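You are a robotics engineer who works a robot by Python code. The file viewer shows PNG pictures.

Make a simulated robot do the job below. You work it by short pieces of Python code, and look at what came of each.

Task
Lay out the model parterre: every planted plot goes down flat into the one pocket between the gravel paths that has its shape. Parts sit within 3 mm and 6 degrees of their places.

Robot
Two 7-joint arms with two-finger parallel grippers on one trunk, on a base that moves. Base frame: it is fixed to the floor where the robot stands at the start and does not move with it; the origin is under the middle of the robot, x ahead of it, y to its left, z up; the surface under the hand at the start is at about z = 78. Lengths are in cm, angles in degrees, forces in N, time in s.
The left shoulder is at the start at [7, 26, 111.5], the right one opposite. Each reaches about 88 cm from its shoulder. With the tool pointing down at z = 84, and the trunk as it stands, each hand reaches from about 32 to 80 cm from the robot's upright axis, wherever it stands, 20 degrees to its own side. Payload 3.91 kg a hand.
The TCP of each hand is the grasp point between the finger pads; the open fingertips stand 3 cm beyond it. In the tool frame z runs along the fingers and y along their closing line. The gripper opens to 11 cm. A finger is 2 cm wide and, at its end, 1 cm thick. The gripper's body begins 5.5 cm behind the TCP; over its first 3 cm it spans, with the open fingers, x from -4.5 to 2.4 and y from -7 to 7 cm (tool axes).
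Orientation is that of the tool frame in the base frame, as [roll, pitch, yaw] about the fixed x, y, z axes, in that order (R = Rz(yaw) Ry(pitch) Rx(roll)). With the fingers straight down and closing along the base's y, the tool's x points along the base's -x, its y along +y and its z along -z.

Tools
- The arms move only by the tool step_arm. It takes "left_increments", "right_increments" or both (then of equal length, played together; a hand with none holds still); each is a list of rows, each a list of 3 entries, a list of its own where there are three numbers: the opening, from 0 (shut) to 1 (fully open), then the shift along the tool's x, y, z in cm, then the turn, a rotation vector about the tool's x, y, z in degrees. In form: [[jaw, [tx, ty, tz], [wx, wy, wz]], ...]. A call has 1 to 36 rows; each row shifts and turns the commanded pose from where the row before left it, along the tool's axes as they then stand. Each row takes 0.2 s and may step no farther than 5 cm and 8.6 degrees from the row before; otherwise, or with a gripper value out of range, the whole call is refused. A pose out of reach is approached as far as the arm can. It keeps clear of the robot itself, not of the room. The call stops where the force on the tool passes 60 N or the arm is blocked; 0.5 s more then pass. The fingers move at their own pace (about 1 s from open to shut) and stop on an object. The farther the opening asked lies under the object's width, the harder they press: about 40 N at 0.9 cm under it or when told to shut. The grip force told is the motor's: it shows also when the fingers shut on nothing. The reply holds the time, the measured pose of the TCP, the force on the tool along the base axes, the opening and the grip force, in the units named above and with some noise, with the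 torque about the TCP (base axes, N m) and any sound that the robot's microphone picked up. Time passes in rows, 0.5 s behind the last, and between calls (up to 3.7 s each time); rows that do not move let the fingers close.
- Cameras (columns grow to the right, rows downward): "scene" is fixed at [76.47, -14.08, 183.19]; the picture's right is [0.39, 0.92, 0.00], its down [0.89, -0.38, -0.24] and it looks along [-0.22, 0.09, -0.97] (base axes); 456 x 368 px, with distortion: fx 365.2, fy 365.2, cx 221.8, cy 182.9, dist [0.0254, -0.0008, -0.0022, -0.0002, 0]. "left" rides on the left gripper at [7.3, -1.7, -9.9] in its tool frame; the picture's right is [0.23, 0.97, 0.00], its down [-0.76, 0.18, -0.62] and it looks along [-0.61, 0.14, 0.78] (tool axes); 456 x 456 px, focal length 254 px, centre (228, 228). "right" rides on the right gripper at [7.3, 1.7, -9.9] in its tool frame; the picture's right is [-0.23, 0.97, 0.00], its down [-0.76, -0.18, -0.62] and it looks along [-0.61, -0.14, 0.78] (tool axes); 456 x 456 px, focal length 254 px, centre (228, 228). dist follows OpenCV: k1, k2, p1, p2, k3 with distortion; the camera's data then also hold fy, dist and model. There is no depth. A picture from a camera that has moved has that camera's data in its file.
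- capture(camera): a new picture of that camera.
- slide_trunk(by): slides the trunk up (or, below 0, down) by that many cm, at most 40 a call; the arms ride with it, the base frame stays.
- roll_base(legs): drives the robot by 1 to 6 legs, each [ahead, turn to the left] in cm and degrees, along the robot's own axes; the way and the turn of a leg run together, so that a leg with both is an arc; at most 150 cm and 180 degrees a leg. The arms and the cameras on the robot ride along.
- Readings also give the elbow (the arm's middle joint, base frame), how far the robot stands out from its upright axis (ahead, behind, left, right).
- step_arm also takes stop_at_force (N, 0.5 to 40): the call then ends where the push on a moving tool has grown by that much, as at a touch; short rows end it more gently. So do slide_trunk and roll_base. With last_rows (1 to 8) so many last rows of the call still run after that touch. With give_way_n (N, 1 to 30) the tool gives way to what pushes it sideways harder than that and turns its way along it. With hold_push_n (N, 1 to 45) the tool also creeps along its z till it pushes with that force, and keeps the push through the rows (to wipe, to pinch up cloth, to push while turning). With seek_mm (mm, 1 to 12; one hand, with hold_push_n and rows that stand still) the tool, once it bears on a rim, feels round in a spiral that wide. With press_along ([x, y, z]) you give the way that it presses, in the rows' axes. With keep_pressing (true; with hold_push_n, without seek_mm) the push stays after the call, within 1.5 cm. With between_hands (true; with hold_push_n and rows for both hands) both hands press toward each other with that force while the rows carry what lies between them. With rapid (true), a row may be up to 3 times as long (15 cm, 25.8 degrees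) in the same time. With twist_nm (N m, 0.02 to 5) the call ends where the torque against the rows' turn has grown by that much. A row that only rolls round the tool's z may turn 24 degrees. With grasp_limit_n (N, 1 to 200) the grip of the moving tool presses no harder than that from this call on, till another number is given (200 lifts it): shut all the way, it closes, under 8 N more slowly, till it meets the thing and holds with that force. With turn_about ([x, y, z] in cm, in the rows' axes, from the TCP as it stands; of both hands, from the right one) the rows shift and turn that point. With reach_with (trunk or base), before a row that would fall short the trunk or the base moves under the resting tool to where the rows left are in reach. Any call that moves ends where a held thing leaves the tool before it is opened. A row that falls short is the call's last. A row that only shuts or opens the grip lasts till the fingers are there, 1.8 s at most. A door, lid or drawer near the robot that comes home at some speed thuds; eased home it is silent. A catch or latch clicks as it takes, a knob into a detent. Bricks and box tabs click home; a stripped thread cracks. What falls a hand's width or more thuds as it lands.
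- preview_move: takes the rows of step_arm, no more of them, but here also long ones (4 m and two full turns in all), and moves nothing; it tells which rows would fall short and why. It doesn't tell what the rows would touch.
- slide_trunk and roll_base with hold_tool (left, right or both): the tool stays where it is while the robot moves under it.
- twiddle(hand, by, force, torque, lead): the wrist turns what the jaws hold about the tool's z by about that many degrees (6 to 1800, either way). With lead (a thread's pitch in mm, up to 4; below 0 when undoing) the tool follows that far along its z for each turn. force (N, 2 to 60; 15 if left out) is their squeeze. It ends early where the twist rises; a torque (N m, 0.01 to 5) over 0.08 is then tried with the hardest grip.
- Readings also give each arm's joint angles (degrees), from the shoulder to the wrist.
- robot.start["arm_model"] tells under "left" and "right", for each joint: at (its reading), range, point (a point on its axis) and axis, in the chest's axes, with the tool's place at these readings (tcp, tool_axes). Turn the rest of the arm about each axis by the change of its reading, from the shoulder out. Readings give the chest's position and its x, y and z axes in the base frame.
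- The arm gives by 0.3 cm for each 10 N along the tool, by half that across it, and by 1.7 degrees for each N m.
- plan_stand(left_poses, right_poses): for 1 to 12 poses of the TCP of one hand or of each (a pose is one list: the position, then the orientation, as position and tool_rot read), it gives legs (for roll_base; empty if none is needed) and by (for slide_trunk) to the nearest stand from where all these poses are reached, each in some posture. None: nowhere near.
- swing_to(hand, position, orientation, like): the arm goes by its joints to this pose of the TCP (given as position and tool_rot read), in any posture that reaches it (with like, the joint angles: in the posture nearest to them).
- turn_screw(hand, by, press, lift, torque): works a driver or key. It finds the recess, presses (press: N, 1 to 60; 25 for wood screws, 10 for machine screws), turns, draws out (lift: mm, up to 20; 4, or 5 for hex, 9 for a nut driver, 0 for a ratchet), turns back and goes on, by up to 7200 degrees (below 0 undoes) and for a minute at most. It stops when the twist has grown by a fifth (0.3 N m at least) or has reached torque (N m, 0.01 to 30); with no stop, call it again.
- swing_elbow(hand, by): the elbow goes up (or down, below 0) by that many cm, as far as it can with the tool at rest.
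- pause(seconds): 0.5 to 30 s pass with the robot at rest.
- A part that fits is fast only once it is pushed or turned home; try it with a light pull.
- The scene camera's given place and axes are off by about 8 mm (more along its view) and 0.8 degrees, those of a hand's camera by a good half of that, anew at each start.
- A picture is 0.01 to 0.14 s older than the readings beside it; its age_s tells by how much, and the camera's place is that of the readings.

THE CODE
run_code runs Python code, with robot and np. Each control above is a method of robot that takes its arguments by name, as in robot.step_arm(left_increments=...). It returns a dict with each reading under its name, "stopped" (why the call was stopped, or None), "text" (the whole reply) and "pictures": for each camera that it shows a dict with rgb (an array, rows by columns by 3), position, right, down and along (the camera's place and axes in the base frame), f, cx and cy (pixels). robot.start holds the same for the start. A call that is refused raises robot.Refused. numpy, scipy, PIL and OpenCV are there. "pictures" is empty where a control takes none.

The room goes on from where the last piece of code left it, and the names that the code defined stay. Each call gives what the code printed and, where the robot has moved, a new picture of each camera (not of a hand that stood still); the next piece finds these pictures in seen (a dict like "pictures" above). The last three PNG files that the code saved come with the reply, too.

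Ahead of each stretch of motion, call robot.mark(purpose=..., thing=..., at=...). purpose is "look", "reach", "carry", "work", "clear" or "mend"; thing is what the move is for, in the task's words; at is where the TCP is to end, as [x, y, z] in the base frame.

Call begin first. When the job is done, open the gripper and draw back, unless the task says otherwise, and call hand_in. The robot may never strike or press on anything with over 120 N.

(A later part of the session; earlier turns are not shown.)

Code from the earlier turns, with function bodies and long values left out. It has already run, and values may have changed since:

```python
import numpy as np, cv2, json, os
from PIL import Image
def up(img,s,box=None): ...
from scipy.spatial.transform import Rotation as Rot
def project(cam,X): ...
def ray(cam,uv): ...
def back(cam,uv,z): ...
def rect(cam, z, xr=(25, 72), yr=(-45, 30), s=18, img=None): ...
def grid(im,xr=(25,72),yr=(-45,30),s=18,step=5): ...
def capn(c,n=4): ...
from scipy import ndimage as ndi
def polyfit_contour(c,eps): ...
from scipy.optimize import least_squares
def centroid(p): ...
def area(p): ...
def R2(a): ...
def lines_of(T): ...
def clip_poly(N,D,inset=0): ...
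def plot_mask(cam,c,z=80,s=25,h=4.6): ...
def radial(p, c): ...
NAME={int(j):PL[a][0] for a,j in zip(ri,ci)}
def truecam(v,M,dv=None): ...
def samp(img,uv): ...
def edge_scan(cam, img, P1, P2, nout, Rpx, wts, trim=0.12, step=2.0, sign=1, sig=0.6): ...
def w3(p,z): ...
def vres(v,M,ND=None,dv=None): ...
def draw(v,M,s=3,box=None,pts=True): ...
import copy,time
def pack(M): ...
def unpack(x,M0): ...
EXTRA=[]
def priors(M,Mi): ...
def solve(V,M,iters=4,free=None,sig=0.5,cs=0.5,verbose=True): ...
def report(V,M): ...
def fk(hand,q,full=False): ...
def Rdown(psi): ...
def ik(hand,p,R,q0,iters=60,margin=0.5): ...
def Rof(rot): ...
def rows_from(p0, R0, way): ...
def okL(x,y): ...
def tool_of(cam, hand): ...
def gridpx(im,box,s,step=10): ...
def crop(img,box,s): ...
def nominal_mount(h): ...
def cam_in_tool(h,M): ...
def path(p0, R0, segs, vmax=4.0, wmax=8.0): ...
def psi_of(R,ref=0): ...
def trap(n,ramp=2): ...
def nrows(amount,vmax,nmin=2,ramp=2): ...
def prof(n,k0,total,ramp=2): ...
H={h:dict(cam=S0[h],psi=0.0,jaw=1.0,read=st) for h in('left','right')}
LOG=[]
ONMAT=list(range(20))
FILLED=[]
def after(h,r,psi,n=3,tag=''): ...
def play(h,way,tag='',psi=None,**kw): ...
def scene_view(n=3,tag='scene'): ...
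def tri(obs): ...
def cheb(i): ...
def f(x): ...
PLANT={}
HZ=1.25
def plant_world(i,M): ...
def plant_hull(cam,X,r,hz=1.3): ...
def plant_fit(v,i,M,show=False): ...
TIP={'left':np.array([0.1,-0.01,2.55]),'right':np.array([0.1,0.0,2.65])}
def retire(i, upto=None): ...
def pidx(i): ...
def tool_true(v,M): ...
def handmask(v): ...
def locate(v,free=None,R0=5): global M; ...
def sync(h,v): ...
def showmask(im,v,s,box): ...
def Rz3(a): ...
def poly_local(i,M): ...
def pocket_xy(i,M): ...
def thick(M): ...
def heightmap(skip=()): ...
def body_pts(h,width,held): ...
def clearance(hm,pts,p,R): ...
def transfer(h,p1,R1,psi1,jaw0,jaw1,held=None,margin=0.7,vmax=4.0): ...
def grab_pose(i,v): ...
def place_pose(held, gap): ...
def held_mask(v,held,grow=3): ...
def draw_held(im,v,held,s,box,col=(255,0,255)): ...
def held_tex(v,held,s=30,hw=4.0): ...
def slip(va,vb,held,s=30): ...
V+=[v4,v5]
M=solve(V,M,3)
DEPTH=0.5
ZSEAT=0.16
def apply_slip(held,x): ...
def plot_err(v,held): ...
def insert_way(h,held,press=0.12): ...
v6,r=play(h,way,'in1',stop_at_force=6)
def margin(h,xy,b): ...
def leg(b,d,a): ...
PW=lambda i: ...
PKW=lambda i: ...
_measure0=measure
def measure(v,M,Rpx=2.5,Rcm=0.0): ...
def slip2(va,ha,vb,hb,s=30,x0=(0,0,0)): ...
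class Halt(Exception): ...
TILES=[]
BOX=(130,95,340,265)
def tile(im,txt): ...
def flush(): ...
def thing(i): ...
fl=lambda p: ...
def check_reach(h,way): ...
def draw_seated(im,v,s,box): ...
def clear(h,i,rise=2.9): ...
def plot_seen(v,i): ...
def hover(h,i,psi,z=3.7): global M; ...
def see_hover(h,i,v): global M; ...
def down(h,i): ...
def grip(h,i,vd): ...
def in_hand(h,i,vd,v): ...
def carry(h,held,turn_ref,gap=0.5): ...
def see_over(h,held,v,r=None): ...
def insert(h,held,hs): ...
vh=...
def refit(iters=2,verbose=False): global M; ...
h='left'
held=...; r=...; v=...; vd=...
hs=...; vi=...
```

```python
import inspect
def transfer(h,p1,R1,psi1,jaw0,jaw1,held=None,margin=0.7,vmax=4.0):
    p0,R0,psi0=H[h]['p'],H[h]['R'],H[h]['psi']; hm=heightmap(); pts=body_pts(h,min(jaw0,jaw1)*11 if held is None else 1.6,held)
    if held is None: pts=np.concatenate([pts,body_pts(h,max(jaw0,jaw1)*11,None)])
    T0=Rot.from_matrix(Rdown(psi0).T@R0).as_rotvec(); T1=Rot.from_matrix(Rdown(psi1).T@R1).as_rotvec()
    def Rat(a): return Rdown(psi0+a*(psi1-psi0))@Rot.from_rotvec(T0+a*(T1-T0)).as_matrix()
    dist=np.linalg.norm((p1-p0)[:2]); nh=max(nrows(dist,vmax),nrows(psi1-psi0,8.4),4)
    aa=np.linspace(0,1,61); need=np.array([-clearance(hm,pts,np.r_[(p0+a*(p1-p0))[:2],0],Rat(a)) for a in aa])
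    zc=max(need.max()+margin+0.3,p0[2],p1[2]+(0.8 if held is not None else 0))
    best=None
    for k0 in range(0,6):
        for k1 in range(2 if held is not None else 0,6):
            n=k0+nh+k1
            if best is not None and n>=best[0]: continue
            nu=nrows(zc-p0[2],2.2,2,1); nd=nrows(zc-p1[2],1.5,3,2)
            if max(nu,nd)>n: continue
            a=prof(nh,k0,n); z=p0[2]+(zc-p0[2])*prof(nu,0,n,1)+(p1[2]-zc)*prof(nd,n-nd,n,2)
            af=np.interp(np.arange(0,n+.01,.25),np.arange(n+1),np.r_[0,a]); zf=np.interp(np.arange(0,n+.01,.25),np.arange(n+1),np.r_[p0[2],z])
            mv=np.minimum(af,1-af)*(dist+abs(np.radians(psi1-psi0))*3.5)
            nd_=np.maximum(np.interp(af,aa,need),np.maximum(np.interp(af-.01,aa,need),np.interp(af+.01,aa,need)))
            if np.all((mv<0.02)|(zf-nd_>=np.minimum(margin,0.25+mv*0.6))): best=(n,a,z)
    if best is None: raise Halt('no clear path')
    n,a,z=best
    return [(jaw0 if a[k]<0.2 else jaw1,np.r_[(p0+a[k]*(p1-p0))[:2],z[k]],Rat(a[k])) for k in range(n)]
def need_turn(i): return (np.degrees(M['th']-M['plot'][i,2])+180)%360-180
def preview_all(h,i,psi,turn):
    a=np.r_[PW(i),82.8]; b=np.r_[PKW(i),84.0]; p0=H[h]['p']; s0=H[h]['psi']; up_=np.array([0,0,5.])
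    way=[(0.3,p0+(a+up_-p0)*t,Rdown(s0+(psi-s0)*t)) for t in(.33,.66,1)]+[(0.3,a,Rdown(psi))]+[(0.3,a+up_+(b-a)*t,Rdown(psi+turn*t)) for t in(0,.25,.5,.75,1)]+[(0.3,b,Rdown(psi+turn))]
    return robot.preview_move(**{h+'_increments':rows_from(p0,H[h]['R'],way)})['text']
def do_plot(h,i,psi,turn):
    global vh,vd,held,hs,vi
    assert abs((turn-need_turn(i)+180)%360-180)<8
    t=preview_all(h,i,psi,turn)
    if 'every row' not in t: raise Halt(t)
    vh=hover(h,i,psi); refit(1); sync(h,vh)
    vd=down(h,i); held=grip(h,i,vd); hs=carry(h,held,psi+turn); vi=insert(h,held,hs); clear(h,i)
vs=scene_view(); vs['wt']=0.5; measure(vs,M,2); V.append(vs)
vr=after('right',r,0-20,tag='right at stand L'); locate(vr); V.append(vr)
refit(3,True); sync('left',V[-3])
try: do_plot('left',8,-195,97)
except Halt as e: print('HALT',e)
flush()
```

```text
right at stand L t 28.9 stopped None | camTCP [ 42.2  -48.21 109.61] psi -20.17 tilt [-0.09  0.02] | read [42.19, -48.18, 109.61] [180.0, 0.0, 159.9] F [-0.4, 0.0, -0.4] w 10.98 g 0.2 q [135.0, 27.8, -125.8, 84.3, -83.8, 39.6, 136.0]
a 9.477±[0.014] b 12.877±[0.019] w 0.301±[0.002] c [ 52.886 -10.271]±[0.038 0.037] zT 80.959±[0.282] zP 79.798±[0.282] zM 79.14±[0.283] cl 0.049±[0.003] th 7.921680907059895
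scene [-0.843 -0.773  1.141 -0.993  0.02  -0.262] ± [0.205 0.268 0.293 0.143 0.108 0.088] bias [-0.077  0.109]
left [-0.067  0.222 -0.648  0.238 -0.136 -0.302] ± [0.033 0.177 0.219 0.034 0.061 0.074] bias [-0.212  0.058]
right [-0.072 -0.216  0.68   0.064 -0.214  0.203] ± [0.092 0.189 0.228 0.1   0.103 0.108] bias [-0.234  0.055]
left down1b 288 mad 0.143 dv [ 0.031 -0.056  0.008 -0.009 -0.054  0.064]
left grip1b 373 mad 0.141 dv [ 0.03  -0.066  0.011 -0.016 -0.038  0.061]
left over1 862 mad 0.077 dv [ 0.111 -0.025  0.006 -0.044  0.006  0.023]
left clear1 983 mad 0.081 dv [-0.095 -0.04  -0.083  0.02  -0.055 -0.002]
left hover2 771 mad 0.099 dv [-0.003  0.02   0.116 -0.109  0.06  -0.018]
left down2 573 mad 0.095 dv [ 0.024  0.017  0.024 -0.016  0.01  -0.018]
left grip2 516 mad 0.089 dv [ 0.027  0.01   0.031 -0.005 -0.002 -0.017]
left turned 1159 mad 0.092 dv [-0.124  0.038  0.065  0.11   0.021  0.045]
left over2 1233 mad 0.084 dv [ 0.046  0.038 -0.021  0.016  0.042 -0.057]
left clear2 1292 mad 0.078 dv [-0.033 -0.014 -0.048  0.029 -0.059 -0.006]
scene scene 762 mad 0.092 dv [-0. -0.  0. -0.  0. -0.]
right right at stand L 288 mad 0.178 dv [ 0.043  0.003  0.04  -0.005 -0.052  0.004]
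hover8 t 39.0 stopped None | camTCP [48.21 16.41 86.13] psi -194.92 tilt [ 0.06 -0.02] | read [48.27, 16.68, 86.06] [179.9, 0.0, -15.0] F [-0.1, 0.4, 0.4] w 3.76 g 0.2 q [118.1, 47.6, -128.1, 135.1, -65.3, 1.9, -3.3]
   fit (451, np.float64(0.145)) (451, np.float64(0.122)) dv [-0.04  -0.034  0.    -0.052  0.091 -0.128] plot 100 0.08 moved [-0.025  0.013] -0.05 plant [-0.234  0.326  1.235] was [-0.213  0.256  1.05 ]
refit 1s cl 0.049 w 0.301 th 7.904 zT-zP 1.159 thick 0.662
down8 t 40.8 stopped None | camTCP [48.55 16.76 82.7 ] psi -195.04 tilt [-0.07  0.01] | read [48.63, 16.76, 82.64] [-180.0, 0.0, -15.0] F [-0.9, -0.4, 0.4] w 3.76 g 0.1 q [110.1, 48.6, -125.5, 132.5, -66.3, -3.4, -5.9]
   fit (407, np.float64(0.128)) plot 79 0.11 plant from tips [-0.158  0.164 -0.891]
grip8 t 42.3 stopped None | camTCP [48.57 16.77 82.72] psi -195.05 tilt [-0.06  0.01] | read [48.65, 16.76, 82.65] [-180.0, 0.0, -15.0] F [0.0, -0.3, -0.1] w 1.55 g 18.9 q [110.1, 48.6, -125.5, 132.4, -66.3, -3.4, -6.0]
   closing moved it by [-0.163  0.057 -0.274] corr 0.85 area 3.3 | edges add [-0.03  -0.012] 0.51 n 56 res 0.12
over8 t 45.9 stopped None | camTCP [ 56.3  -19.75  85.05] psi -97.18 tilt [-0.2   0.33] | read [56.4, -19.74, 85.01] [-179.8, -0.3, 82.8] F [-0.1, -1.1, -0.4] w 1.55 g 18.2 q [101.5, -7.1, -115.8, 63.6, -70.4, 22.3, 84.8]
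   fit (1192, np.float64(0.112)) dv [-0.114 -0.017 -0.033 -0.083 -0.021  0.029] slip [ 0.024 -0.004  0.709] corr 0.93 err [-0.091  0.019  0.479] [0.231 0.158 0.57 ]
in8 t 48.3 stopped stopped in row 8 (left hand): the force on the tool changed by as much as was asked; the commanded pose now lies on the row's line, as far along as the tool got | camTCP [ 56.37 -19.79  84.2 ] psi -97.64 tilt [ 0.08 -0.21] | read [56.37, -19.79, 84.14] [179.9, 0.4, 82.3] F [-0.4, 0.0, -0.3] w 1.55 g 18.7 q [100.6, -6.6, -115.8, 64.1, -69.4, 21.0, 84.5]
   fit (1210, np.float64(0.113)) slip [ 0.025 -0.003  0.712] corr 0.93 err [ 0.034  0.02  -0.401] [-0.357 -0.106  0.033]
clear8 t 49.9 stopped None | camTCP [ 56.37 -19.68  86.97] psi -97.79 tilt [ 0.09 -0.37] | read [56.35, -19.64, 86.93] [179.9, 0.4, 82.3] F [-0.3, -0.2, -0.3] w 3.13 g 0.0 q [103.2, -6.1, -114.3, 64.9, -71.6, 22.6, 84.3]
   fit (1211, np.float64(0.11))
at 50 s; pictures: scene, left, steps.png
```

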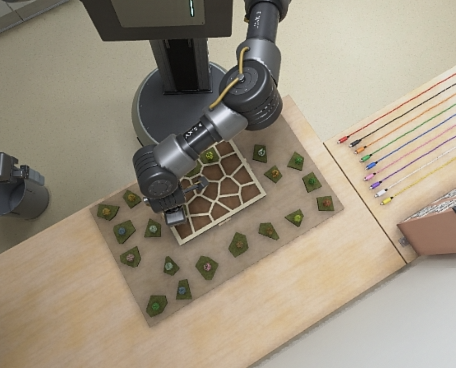

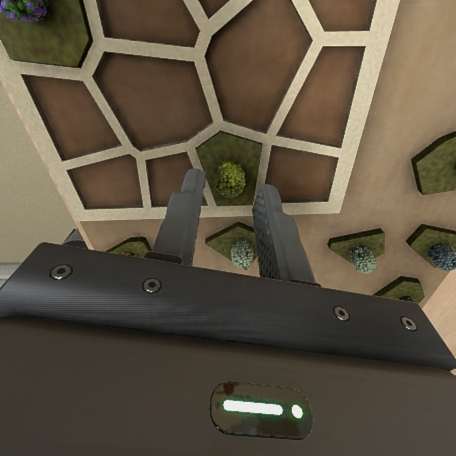

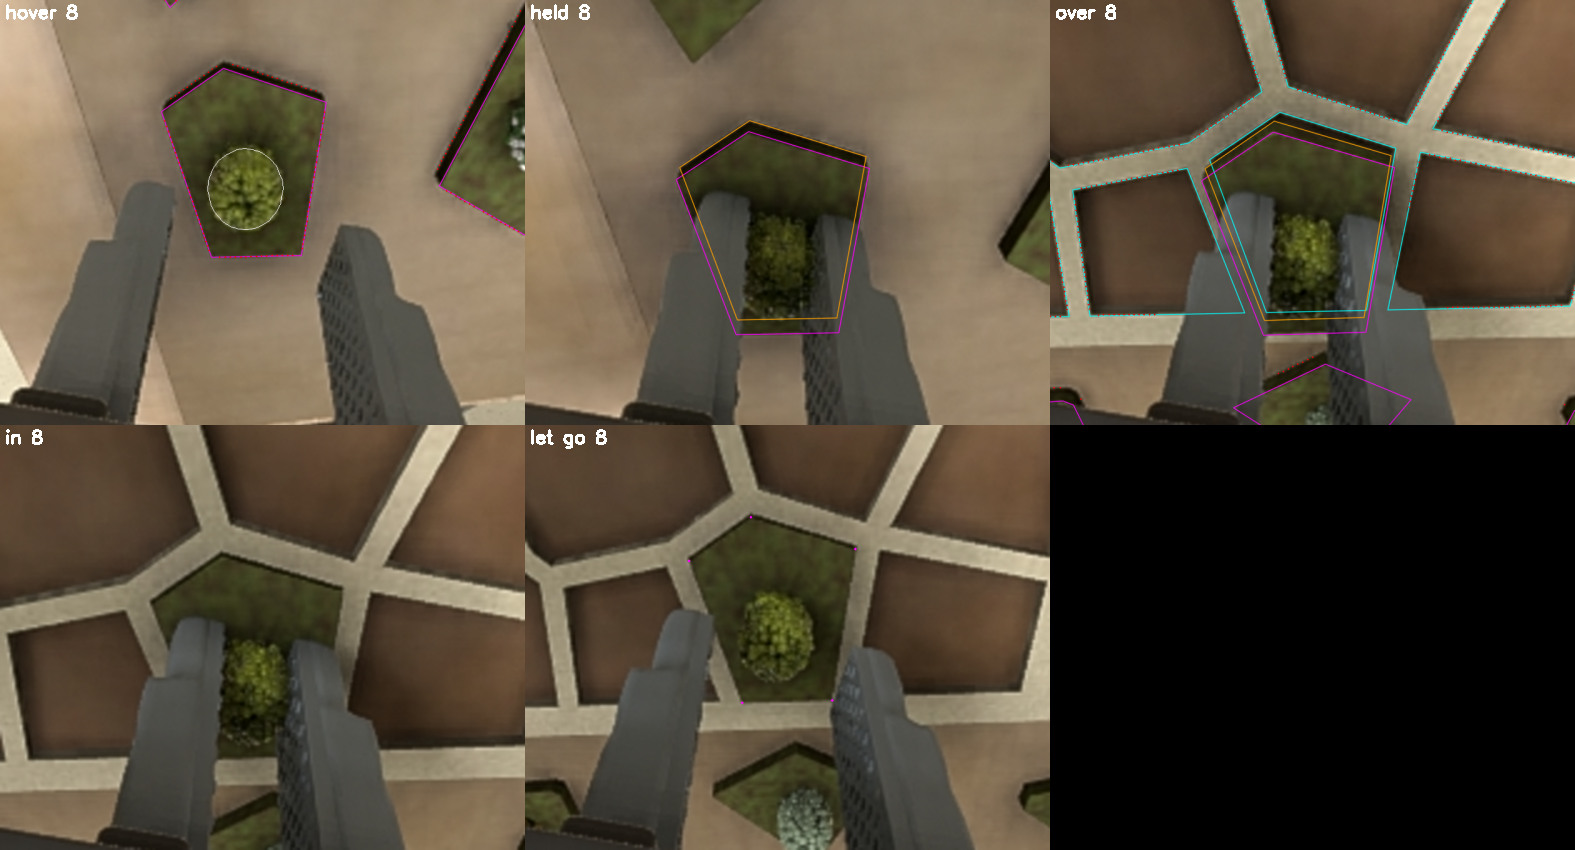

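```python
def held_edges(v,held):
    c=cam_in_tool(v['name'],M); img=v['cam']['rgb'].astype(np.float32); p,ed,Ni,Di=poly_local(held['i'],M); out=[]
    hm=handmask(dict(name=v['name'],width=v['width'])); cl=held['R'].T@(c['position']-held['t'])
    for k,j in enumerate(ed):
        n=Ni[j]; face=(cl[:2]-p[k])@n/cl[2]
        if face<0.17: continue
        e=edge_scan(c,img,held['R']@w3(p[k],0)+held['t'],held['R']@w3(p[(k+1)%len(p)],0)+held['t'],held['R']@w3(n,0),1.5,[0,1,0],sign=-1,step=1.5)
        if e is None: continue
        ok=(e['g']>0.1*e['cin'][:,1])&(e['cin'][:,1]>=e['cin'][:,0])&(e['cin'][:,1]>1.3*e['cin'][:,2])&~hm[np.round(e['uv'][:,1]).astype(int),np.round(e['uv'][:,0]).astype(int)]
        for q in np.where(ok)[0]: out.append((*(held['R'].T@(e['X'][q]-held['t']))[:2],*n,e['t'][q]/e['sc'][q],j))
    return np.array(out).reshape(-1,6)
def slip3(held,v,verbose=True):
    x,cc,ar=slip2(held['view'],held,v,held); pc=PLANT[held['i']][:2]
    E0=held_edges(held['view'],held); b=np.median(E0[:,4]) if len(E0)>5 else 0
    h1=apply_slip(held,x); E=held_edges(v,h1)
    if len(E)<8: return x,cc,ar
    J=np.c_[E[:,2:4],np.radians(-(E[:,1]-pc[1])*E[:,2]+(E[:,0]-pc[0])*E[:,3])]; y=E[:,4]-b; d=np.zeros(3); Wp=np.diag(1/np.array([0.012,0.012,0.4])**2)
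    for it in range(4):
        w=1/(1+((y-J@d)/0.025)**2)/0.022**2; A=J.T@(J*w[:,None])+Wp; d=np.linalg.solve(A,J.T@(w*y))
    if verbose: print('   texture',x,'edges add',d,'n',len(E),'bias %.3f'%b,'sd',np.sqrt(np.diag(np.linalg.inv(A))))
    return x+d,cc,ar
for u in LOG:
    if u['tag'] in('grip8','over8','in8'): print(u['tag']); slip3(held,u)
```

```text
grip8
   texture [0. 0. 0.] edges add [0.003 0.001 0.24 ] n 9 bias -0.004 sd [0.01  0.007 0.36 ]
over8
   texture [ 0.024 -0.004  0.709] edges add [-0.006  0.016 -0.037] n 9 bias -0.004 sd [0.011 0.008 0.359]
in8
   texture [ 0.025 -0.003  0.712] edges add [-0.006 -0.003  0.053] n 11 bias -0.004 sd [0.01  0.006 0.337]
at 50 s; pictures: none, as the robot has not moved
```

```python
def see_over(h,held,v,r=None):
    i=held['i']; v['hm']=handmask(v)|held_mask(v,held,5); f0=locate(v); sync(h,v)
    x,cc,ar=slip3(held,v,False); hs=apply_slip(held,x); e=plot_err(v,hs)
    print('   fit',f0,'dv',v['dv'],'slip',x,'corr %.2f'%cc,'err',*e)
    tile(draw_held(draw(v,M,4,BOX),v,hs,4,np.array(BOX)),'over %d'%i)
    if (r and r['stopped']) or f0[0]<120 or f0[1]>0.3 or cc<0.65 or np.abs(x[:2]).max()>0.1 or np.abs(e[0][:2]).max()>0.4: raise Halt('over the pocket')
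    V.append(v); return hs
def insert_way(h,held,press=0.1):
    p0,R0=H[h]['p'],H[h]['R']; p1,R1=place_pose(held,-DEPTH-press)
    # small tilts are left alone: they come from joint play and flip with each correction
    rv=Rot.from_matrix(R1@R0.T).as_rotvec(); t=np.linalg.norm(rv[:2]); rv[:2]*=max(0,t-np.radians(0.35))/max(t,1e-9)
    R1=Rot.from_rotvec(rv).as_matrix()@R0; i=held['i']; pc=np.r_[PLANT[i][:2],-thick(M)]
    p1=np.r_[PKW(i),M['zT']-DEPTH-press]-R1@(held['R']@pc+held['t']); ze=p1[2]+DEPTH+press+0.1
    zs=[p0[2]+(ze-p0[2])*a for a in(0.45,0.8,1)]; n=int(np.ceil((ze-p1[2])/0.16)); zs+=list(np.linspace(ze,p1[2],n+1)[1:])
    return [(0,np.r_[p1[:2],z],R1) for z in zs],p1
try: do_plot('left',11,-100,-152)
except Halt as e: print('HALT',e)
flush()
```

```text
hover11 t 52.2 stopped None | camTCP [71.14  1.28 86.16] psi -99.80 tilt [-0.04 -0.15] | read [71.16, 1.39, 86.18] [179.8, 0.1, 80.3] F [-0.3, 0.8, -0.4] w 3.75 g 0.0 q [104.3, 16.7, -125.1, 62.3, -68.0, 26.2, 56.9]
   fit (436, np.float64(0.121)) (439, np.float64(0.119)) dv [-0.105  0.143  0.012 -0.013 -0.065  0.148] plot 70 0.11 moved [-0.009  0.006] -0.08 plant [-0.416 -0.442  1.2  ] was [-0.266 -0.301  1.05 ]
refit 1s cl 0.047 w 0.302 th 7.928 zT-zP 1.160 thick 0.662
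down11 t 54.0 stopped None | camTCP [71.29  1.41 82.74] psi -99.67 tilt [-0.24  0.55] | read [71.38, 1.47, 82.78] [-179.7, -0.5, 80.2] F [-0.6, 0.6, 0.9] w 3.75 g 0.1 q [100.5, 15.7, -125.7, 59.8, -66.3, 24.9, 56.4]
   fit (251, np.float64(0.146)) plot 59 0.12 plant from tips [ 0.063  0.01  -0.827]
grip11 t 55.7 stopped None | camTCP [71.21  1.42 82.69] psi -99.74 tilt [-0.28  0.19] | read [71.4, 1.49, 82.82] [-179.7, -0.1, 80.3] F [0.1, 1.2, 0.6] w 1.56 g 19.3 q [100.5, 15.9, -125.5, 59.8, -66.2, 25.0, 56.3]
   closing moved it by [-0.14  -0.126  1.06 ] corr 0.83 area 2.1 | edges add [0.002 0.051] -0.83 n 60 res 0.19
over11 t 60.6 stopped None | camTCP [59.01 -5.29 84.93] psi -251.74 tilt [0.3  0.38] | read [58.97, -5.19, 84.99] [-179.5, 0.3, -71.8] F [0.4, 0.3, 0.1] w 1.56 g 19.3 q [109.8, 12.8, -126.9, 91.2, -57.8, 18.3, -64.3]
   fit (1087, np.float64(0.111)) dv [-0.018  0.016  0.046 -0.012 -0.055  0.025] slip [ 0.017 -0.007 -0.535] corr 0.84 err [-0.246 -0.024  0.275] [ 0.208 -0.281 -1.023]
in11 t 62.7 stopped None | camTCP [59.4  -5.32 84.2 ] psi -250.81 tilt [0.26 0.54] | read [59.35, -5.12, 84.14] [-179.5, 0.4, -70.9] F [-0.9, 2.9, 2.4] w 1.56 g 19.2 q [108.7, 12.6, -127.2, 89.9, -57.6, 18.1, -64.4]
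   fit (1074, np.float64(0.112)) slip [ 0.017 -0.005 -0.638] corr 0.85 err [ 0.043  0.036 -0.514] [ 0.298 -0.161 -0.337]
clear11 t 65.5 stopped None | camTCP [59.48 -5.52 87.22] psi -250.84 tilt [0.27 0.41] | read [59.34, -5.26, 87.01] [-179.7, 0.4, -70.9] F [0.4, -0.6, 0.2] w 3.16 g 0.1 q [111.7, 13.1, -126.0, 90.8, -59.3, 20.4, -64.3]
   fit (1155, np.float64(0.098))
at 66 s; pictures: scene, left, steps.png
```

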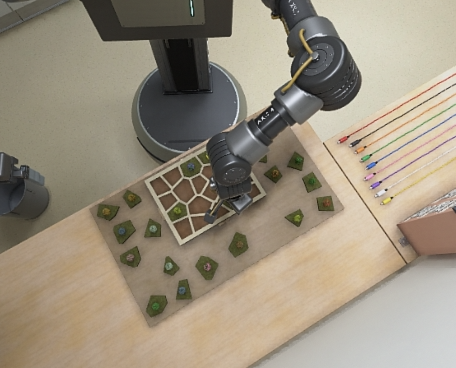

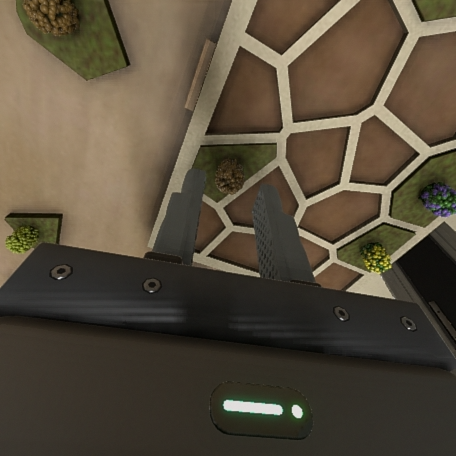

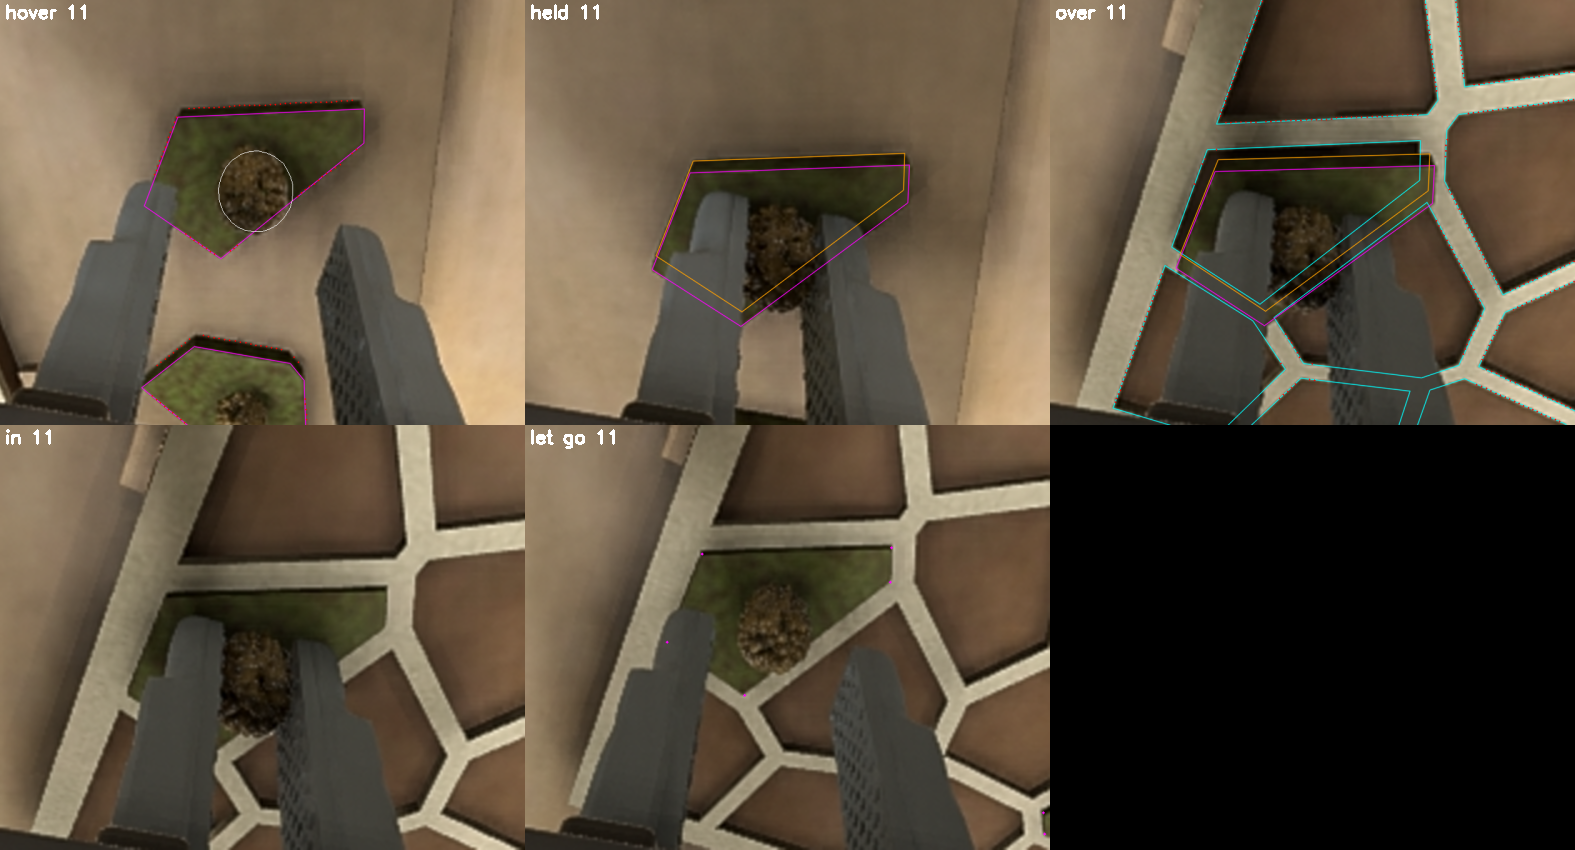

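```python
def in_hand(h,i,vd,v):
    x,cc,ar=slip2(vd,grab_pose(i,vd),v,grab_pose(i,v))
    M2=copy.deepcopy(M); q=M['plot'][i]; pc=PLANT[i][:2]
    q1=np.r_[q[:2]+R2(q[2])@(pc+x[:2]-R2(np.radians(x[2]))@pc),q[2]+np.radians(x[2])]; M2['plot'][i]=q1
    u={k:v[k] for k in v if k not in('m','rays')}; u['onmat']=v['onmat']+[i]; sg=np.array([0.015,0.015,np.radians(0.4)])*(1 if cc>0.9 else 2 if cc>0.75 else 15)
    EXTRA.append(lambda m:(m['plot'][i]-q1)/sg)
    try:
        for R_ in(3,2): measure(u,M2,R_); M2=solve([u],M2,2,free=[pidx(i)],cs=0.4,sig=0.25,verbose=False)
    finally: EXTRA.pop()
    q2=M2['plot'][i]; k=(u['m'][:,0]>0)&(u['m'][:,1]==i)
    print('   closing moved it by',x,'corr %.2f area %.1f'%(cc,ar),'| edges add',q2[:2]-q1[:2],round(np.degrees(q2[2]-q1[2]),2),'n',k.sum(),'res %.2f'%np.median(np.abs(vres(u,M2)[k])),'sd',M2['sd'][pidx(i)]*[1,1,57.3])
    p,R=tool_true(u,M2); held=dict(i=i,R=R.T@Rz3(q2[2]),t=R.T@(np.r_[q2[:2],M['zP']]-p),view=v)
    tile(draw_held(up(v['cam']['rgb'],4,BOX),v,held,4,np.array(BOX)),'held %d'%i); return held
carry.__defaults__=(0.6,)
try: do_plot('left',13,-258,180)
except Halt as e: print('HALT',e)
flush()
```

```text
hover13 t 67.5 stopped None | camTCP [63.31 18.55 86.07] psi -258.05 tilt [-0.07 -0.37] | read [63.48, 18.7, 86.01] [179.8, -0.3, -78.1] F [0.5, -0.2, -0.2] w 3.74 g 0.0 q [114.3, 45.9, -128.9, 99.9, -66.4, 13.0, -97.0]
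   fit (389, np.float64(0.156)) (389, np.float64(0.133)) dv [-0.1    0.012 -0.017  0.144 -0.059 -0.064] plot 77 0.1 moved [0.004 0.01 ] -0.02 plant [-0.246  0.484  1.03 ] was [-0.37   0.401  1.05 ]
refit 1s cl 0.045 w 0.302 th 7.892 zT-zP 1.163 thick 0.657
down13 t 69.3 stopped None | camTCP [62.89 18.55 82.67] psi -258.10 tilt [0.15 0.22] | read [62.94, 18.59, 82.72] [-179.8, 0.2, -78.0] F [0.1, 0.2, 0.8] w 3.77 g 0.0 q [108.2, 46.5, -125.6, 99.4, -66.3, 8.5, -97.2]
   fit (342, np.float64(0.12)) plot 60 0.08 plant from tips [ 0.053 -0.059 -0.816]
grip13 t 71.0 stopped None | camTCP [62.86 18.56 82.68] psi -258.11 tilt [0.09 0.16] | read [62.91, 18.6, 82.73] [-179.9, 0.2, -78.0] F [0.5, -0.3, 0.9] w 1.56 g 19.9 q [108.2, 46.6, -125.6, 99.5, -66.3, 8.5, -97.3]
   closing moved it by [0.084 0.037 1.588] corr 0.91 area 2.1 | edges add [0.018 0.023] -0.49 n 62 res 0.08 sd [0.004 0.003 0.101]
over13 t 76.9 stopped None | camTCP [ 61.38 -19.9   85.2 ] psi -79.50 tilt [ 0.08 -0.26] | read [61.37, -19.77, 85.07] [180.0, 0.1, 100.5] F [-0.4, -0.4, 0.6] w 1.56 g 19.6 q [98.4, -11.4, -119.1, 43.4, -73.7, 27.8, 87.3]
   fit (921, np.float64(0.117)) dv [-0.06  -0.006 -0.006  0.117  0.035  0.002] slip [0.007 0.009 0.385] corr 0.97 err [0.021 0.083 0.617] [ 0.071 -0.176  0.532]
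in13 t 78.8 stopped None | camTCP [ 61.3  -19.98  84.16] psi -80.01 tilt [-0.02 -0.15] | read [61.48, -19.99, 84.1] [180.0, 0.2, 100.0] F [-0.2, -0.7, 4.1] w 1.56 g 19.7 q [97.2, -12.0, -119.9, 42.3, -72.9, 27.7, 86.7]
   fit (886, np.float64(0.125)) slip [ 0.005 -0.002  0.271] corr 0.96 err [-0.024 -0.059 -0.433] [ 0.122 -0.184 -0.084]
clear13 t 80.8 stopped None | camTCP [ 61.17 -19.95  86.79] psi -80.06 tilt [-0.03 -0.17] | read [61.29, -20.06, 86.64] [180.0, 0.1, 100.0] F [0.6, 0.6, 0.5] w 3.17 g 0.0 q [100.4, -11.7, -120.8, 44.5, -73.1, 30.4, 88.0]
   fit (1019, np.float64(0.117))
at 81 s; pictures: scene, left, steps.png
```

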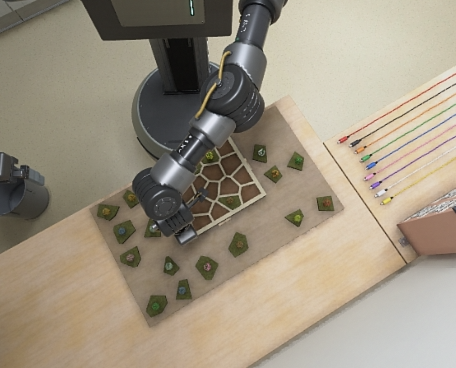

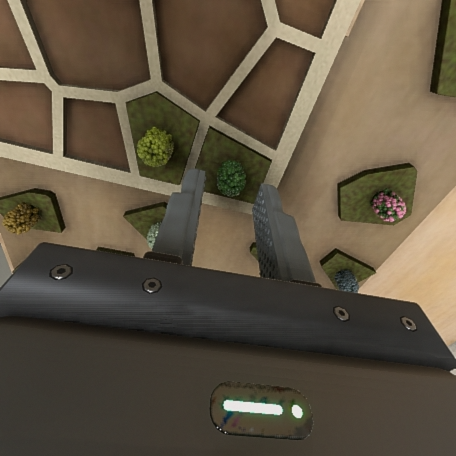

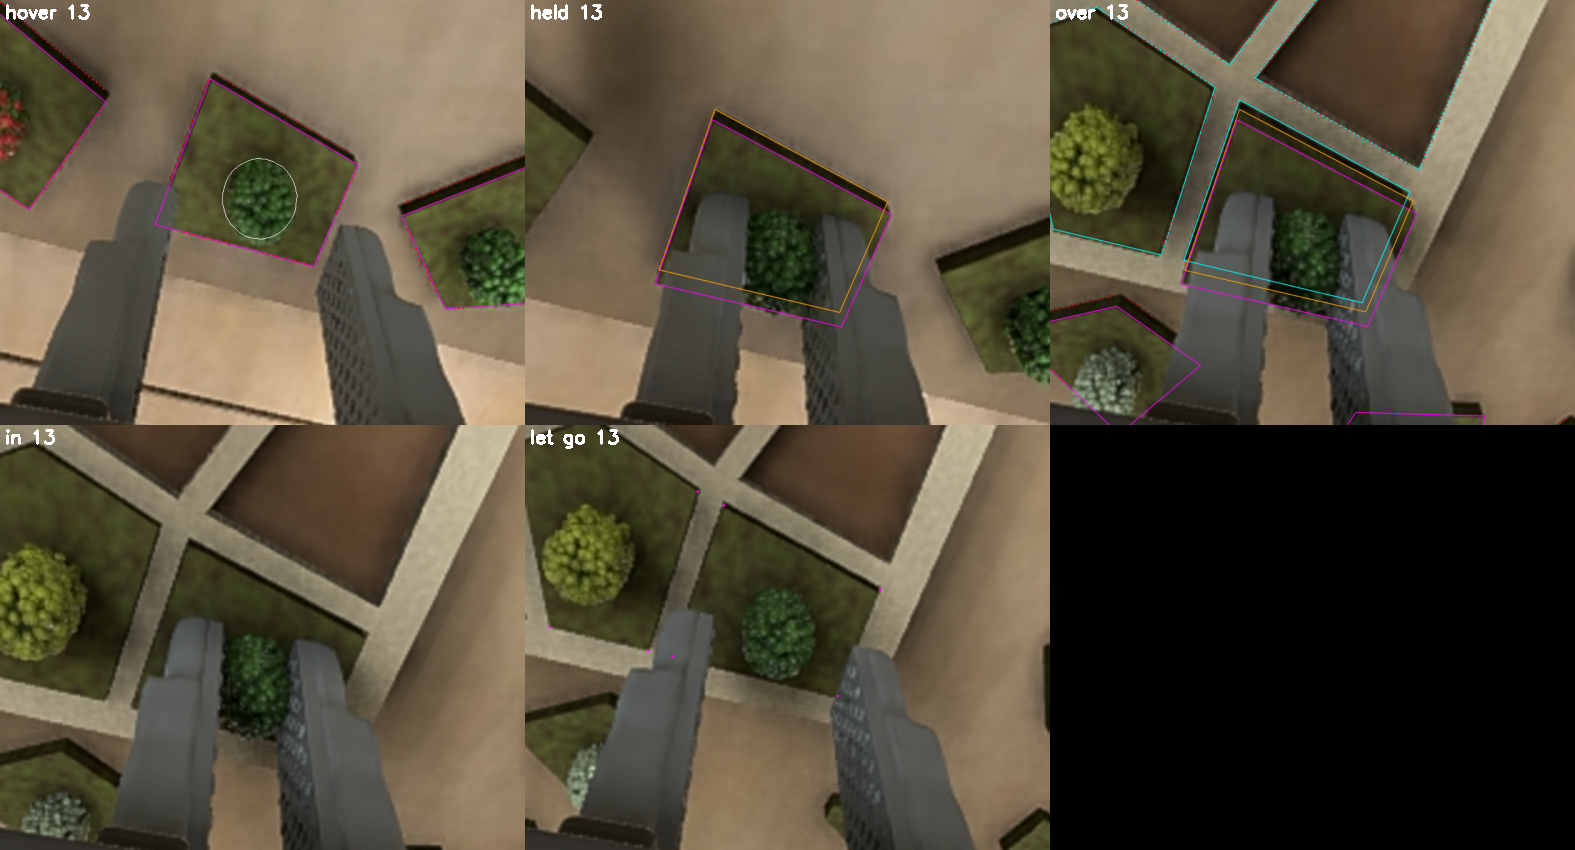

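```python
def tray_check():
    vs=scene_view(4); vs['onmat']=[]; measure(vs,M,2); M2=solve([vs],M,2,free=['c','th'],verbose=False)
    print('tray shift',M2['c']-M['c'],'turn %.3f'%np.degrees(M2['th']-M['th']),len(vs['m']))
    vs['onmat']=list(ONMAT); measure(vs,M,2); print('  plots',{i:plot_seen(vs,i) for i in ONMAT})
tray_check()
try: do_plot('left',16,-85,-30)
except Halt as e: print('HALT',e)
flush()
```

```text
tray shift [-0.011 -0.002] turn -0.006 203
  plots {0: (19, 0.05), 3: (25, 0.09), 4: (24, 0.04), 5: (16, 0.1), 6: (14, 0.08), 7: (22, 0.08), 9: (25, 0.09), 10: (23, 0.11), 12: (20, 0.09), 14: (22, 0.07), 15: (19, 0.12), 16: (22, 0.11), 17: (17, 0.06), 18: (24, 0.08), 19: (18, 0.07)}
hover16 t 83.9 stopped None | camTCP [55.82 17.7  85.84] psi -85.05 tilt [-0.05 -0.18] | read [55.9, 17.72, 85.86] [-179.9, 0.2, 95.0] F [0.0, -1.1, 0.3] w 3.75 g 0.0 q [111.4, 50.7, -120.6, 117.7, -71.5, 5.7, 89.3]
   fit (251, np.float64(0.115)) (251, np.float64(0.114)) dv [-0.012 -0.106  0.085 -0.054 -0.021 -0.056] plot 97 0.08 moved [ 0.005 -0.003] 0.06 plant [0.293 0.365 1.1  ] was [0.235 0.372 1.05 ]
refit 2s cl 0.045 w 0.301 th 7.911 zT-zP 1.162 thick 0.658
down16 t 85.6 stopped None | camTCP [55.87 17.55 82.74] psi -85.03 tilt [-0.07 -0.23] | read [55.98, 17.58, 82.82] [-179.9, 0.2, 95.0] F [0.2, -0.4, -0.5] w 3.75 g 0.1 q [107.6, 49.9, -122.7, 116.2, -67.9, 2.0, 88.5]
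   fit (183, np.float64(0.111)) plot 68 0.08 plant from tips [-0.011 -0.008 -0.777]
grip16 t 87.3 stopped None | camTCP [55.92 17.37 82.69] psi -85.06 tilt [-0.04  0.03] | read [55.99, 17.56, 82.56] [-180.0, -0.1, 95.0] F [0.4, -0.1, 0.4] w 1.57 g 19.4 q [107.5, 49.6, -122.6, 116.1, -68.0, 1.9, 88.6]
   closing moved it by [-0.016 -0.013 -0.177] corr 0.83 area 1.9 | edges add [ 0.025 -0.017] 0.38 n 59 res 0.05 sd [0.01  0.006 0.111]
over16 t 90.5 stopped None | camTCP [ 46.66 -17.48  85.2 ] psi -115.31 tilt [-0.19  0.21] | read [46.77, -17.36, 85.13] [-179.7, -0.1, 64.7] F [0.5, -0.2, -0.2] w 1.57 g 19.4 q [105.2, -2.9, -112.6, 92.2, -66.2, 14.6, 89.8]
   fit (827, np.float64(0.075)) dv [-0.012  0.016 -0.036  0.014  0.155  0.028] slip [0.005 0.006 0.409] corr 0.94 err [0.175 0.056 0.595] [0.203 0.32  0.753]
in16 t 92.4 stopped None | camTCP [ 46.36 -17.65  84.13] psi -116.12 tilt [-0.09  0.21] | read [46.46, -17.62, 84.09] [-179.8, -0.2, 63.9] F [2.4, 2.4, 4.3] w 1.57 g 19.2 q [104.0, -3.5, -113.2, 91.7, -65.8, 13.6, 89.1]
   fit (806, np.float64(0.079)) slip [0.012 0.006 0.483] corr 0.93 err [-0.036 -0.067 -0.437] [0.191 0.183 0.003]
clear16 t 95.0 stopped None | camTCP [ 46.37 -17.73  86.82] psi -116.14 tilt [-0.26  0.3 ] | read [46.46, -17.52, 86.84] [-179.7, -0.1, 63.9] F [0.0, -0.3, 0.0] w 3.17 g 0.0 q [106.7, -2.9, -111.2, 92.5, -67.4, 16.0, 89.3]
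   fit (902, np.float64(0.086))
at 95 s; pictures: scene, left, steps.png
```

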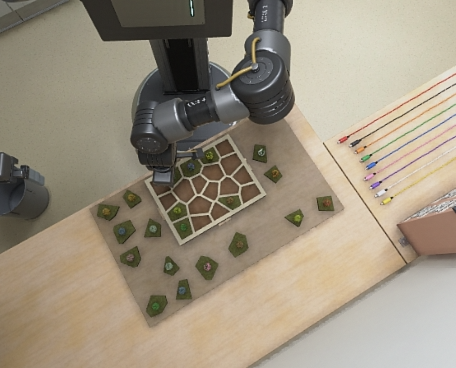

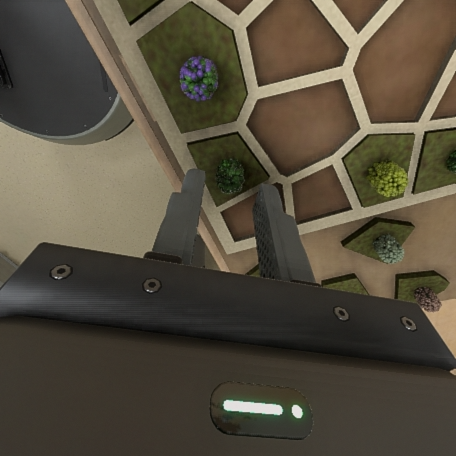

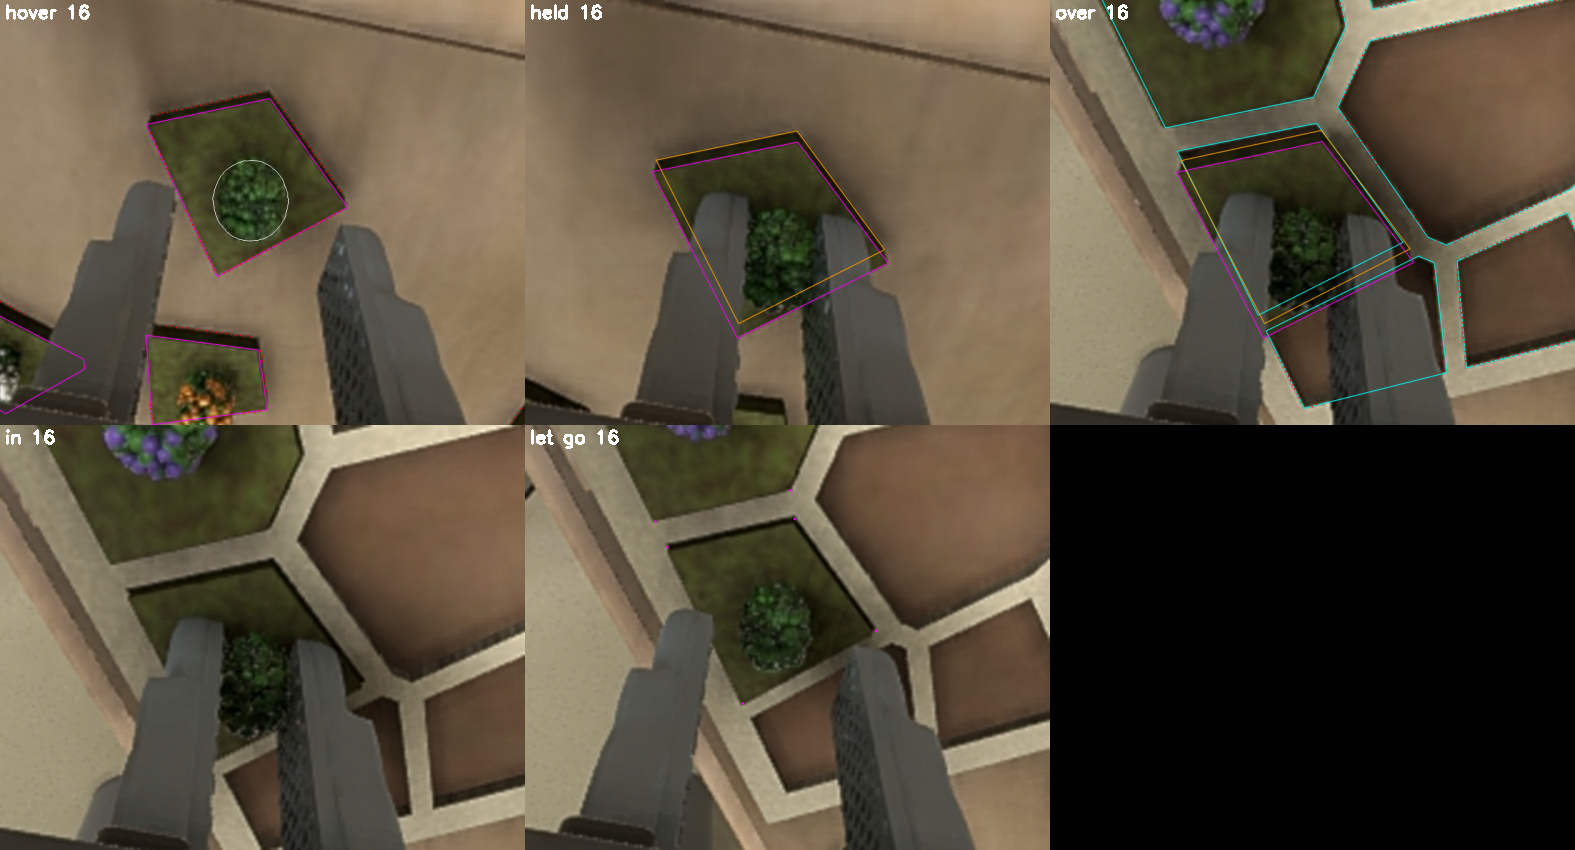

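```python
try: do_plot('left',12,-95,-177)
except Halt as e: print('HALT',e)
flush()
```

```text
hover12 t 97.8 stopped None | camTCP [70.89 10.03 86.14] psi -95.26 tilt [ 0.29 -0.41] | read [71.03, 10.12, 86.1] [179.8, 0.5, 84.7] F [-0.4, 0.7, 0.5] w 3.78 g 0.0 q [107.5, 28.7, -127.4, 73.7, -65.7, 22.5, 59.7]
   fit (219, np.float64(0.16)) (224, np.float64(0.143)) dv [-0.079  0.003 -0.001 -0.007 -0.003  0.125] plot 69 0.09 moved [0.003 0.053] 0.06 plant [-0.713 -0.054  1.185] was [-0.529 -0.02   1.05 ]
refit 1s cl 0.047 w 0.301 th 7.894 zT-zP 1.162 thick 0.661
down12 t 99.8 stopped None | camTCP [71.12 10.08 82.69] psi -95.25 tilt [0.07 0.22] | read [71.17, 10.21, 82.7] [180.0, -0.2, 84.8] F [-0.1, 0.9, 4.3] w 3.78 g 0.1 q [102.6, 28.4, -125.3, 70.7, -65.8, 19.7, 57.9]
   fit (120, np.float64(0.153)) plot 54 0.1 plant from tips [-0.099 -0.009 -0.77 ]
grip12 t 101.4 stopped None | camTCP [71.13 10.16 82.82] psi -95.28 tilt [-0.11  0.3 ] | read [71.17, 10.16, 82.71] [-179.9, -0.3, 84.7] F [-0.2, 0.4, 3.5] w 1.58 g 19.3 q [102.5, 28.2, -125.3, 70.4, -65.9, 20.0, 57.8]
   closing moved it by [-0.113 -0.04  -2.061] corr 0.91 area 1.9 | edges add [0.053 0.04 ] 1.65 n 46 res 0.12 sd [0.006 0.006 0.185]
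over12 t 107.0 stopped None | camTCP [60.05 -9.73 85.22] psi -271.44 tilt [ 0.13 -0.31] | read [60.14, -9.56, 85.2] [179.9, -0.3, -91.5] F [-0.4, 0.3, 0.2] w 1.58 g 19.0 q [108.3, 6.7, -127.0, 81.7, -57.5, 22.7, -85.7]
   fit (1093, np.float64(0.113)) dv [-0.003  0.057 -0.027 -0.025  0.101 -0.016] slip [ 0.017  0.    -0.216] corr 0.89 err [-0.119 -0.219  0.467] [ 0.008  0.121 -0.201]
in12 t 109.0 stopped None | camTCP [60.12 -9.47 84.01] psi -271.42 tilt [ 0.2  -0.31] | read [60.21, -9.28, 84.15] [-180.0, -0.3, -91.5] F [1.9, -0.2, 1.0] w 1.58 g 19.3 q [107.3, 7.0, -127.3, 81.7, -56.9, 21.6, -85.8]
   fit (1072, np.float64(0.11)) slip [ 0.015 -0.001 -0.139] corr 0.90 err [-0.012  0.069 -0.595] [ 0.011  0.01  -0.136]
clear12 t 110.6 stopped None | camTCP [60.08 -9.37 86.82] psi -271.47 tilt [ 0.22 -0.25] | read [60.22, -9.21, 86.79] [-179.9, -0.4, -91.6] F [1.0, -0.2, 0.3] w 3.14 g 0.2 q [110.1, 7.4, -126.3, 82.5, -58.5, 23.7, -86.0]
   fit (1153, np.float64(0.113))
at 111 s; pictures: scene, left, steps.png
```

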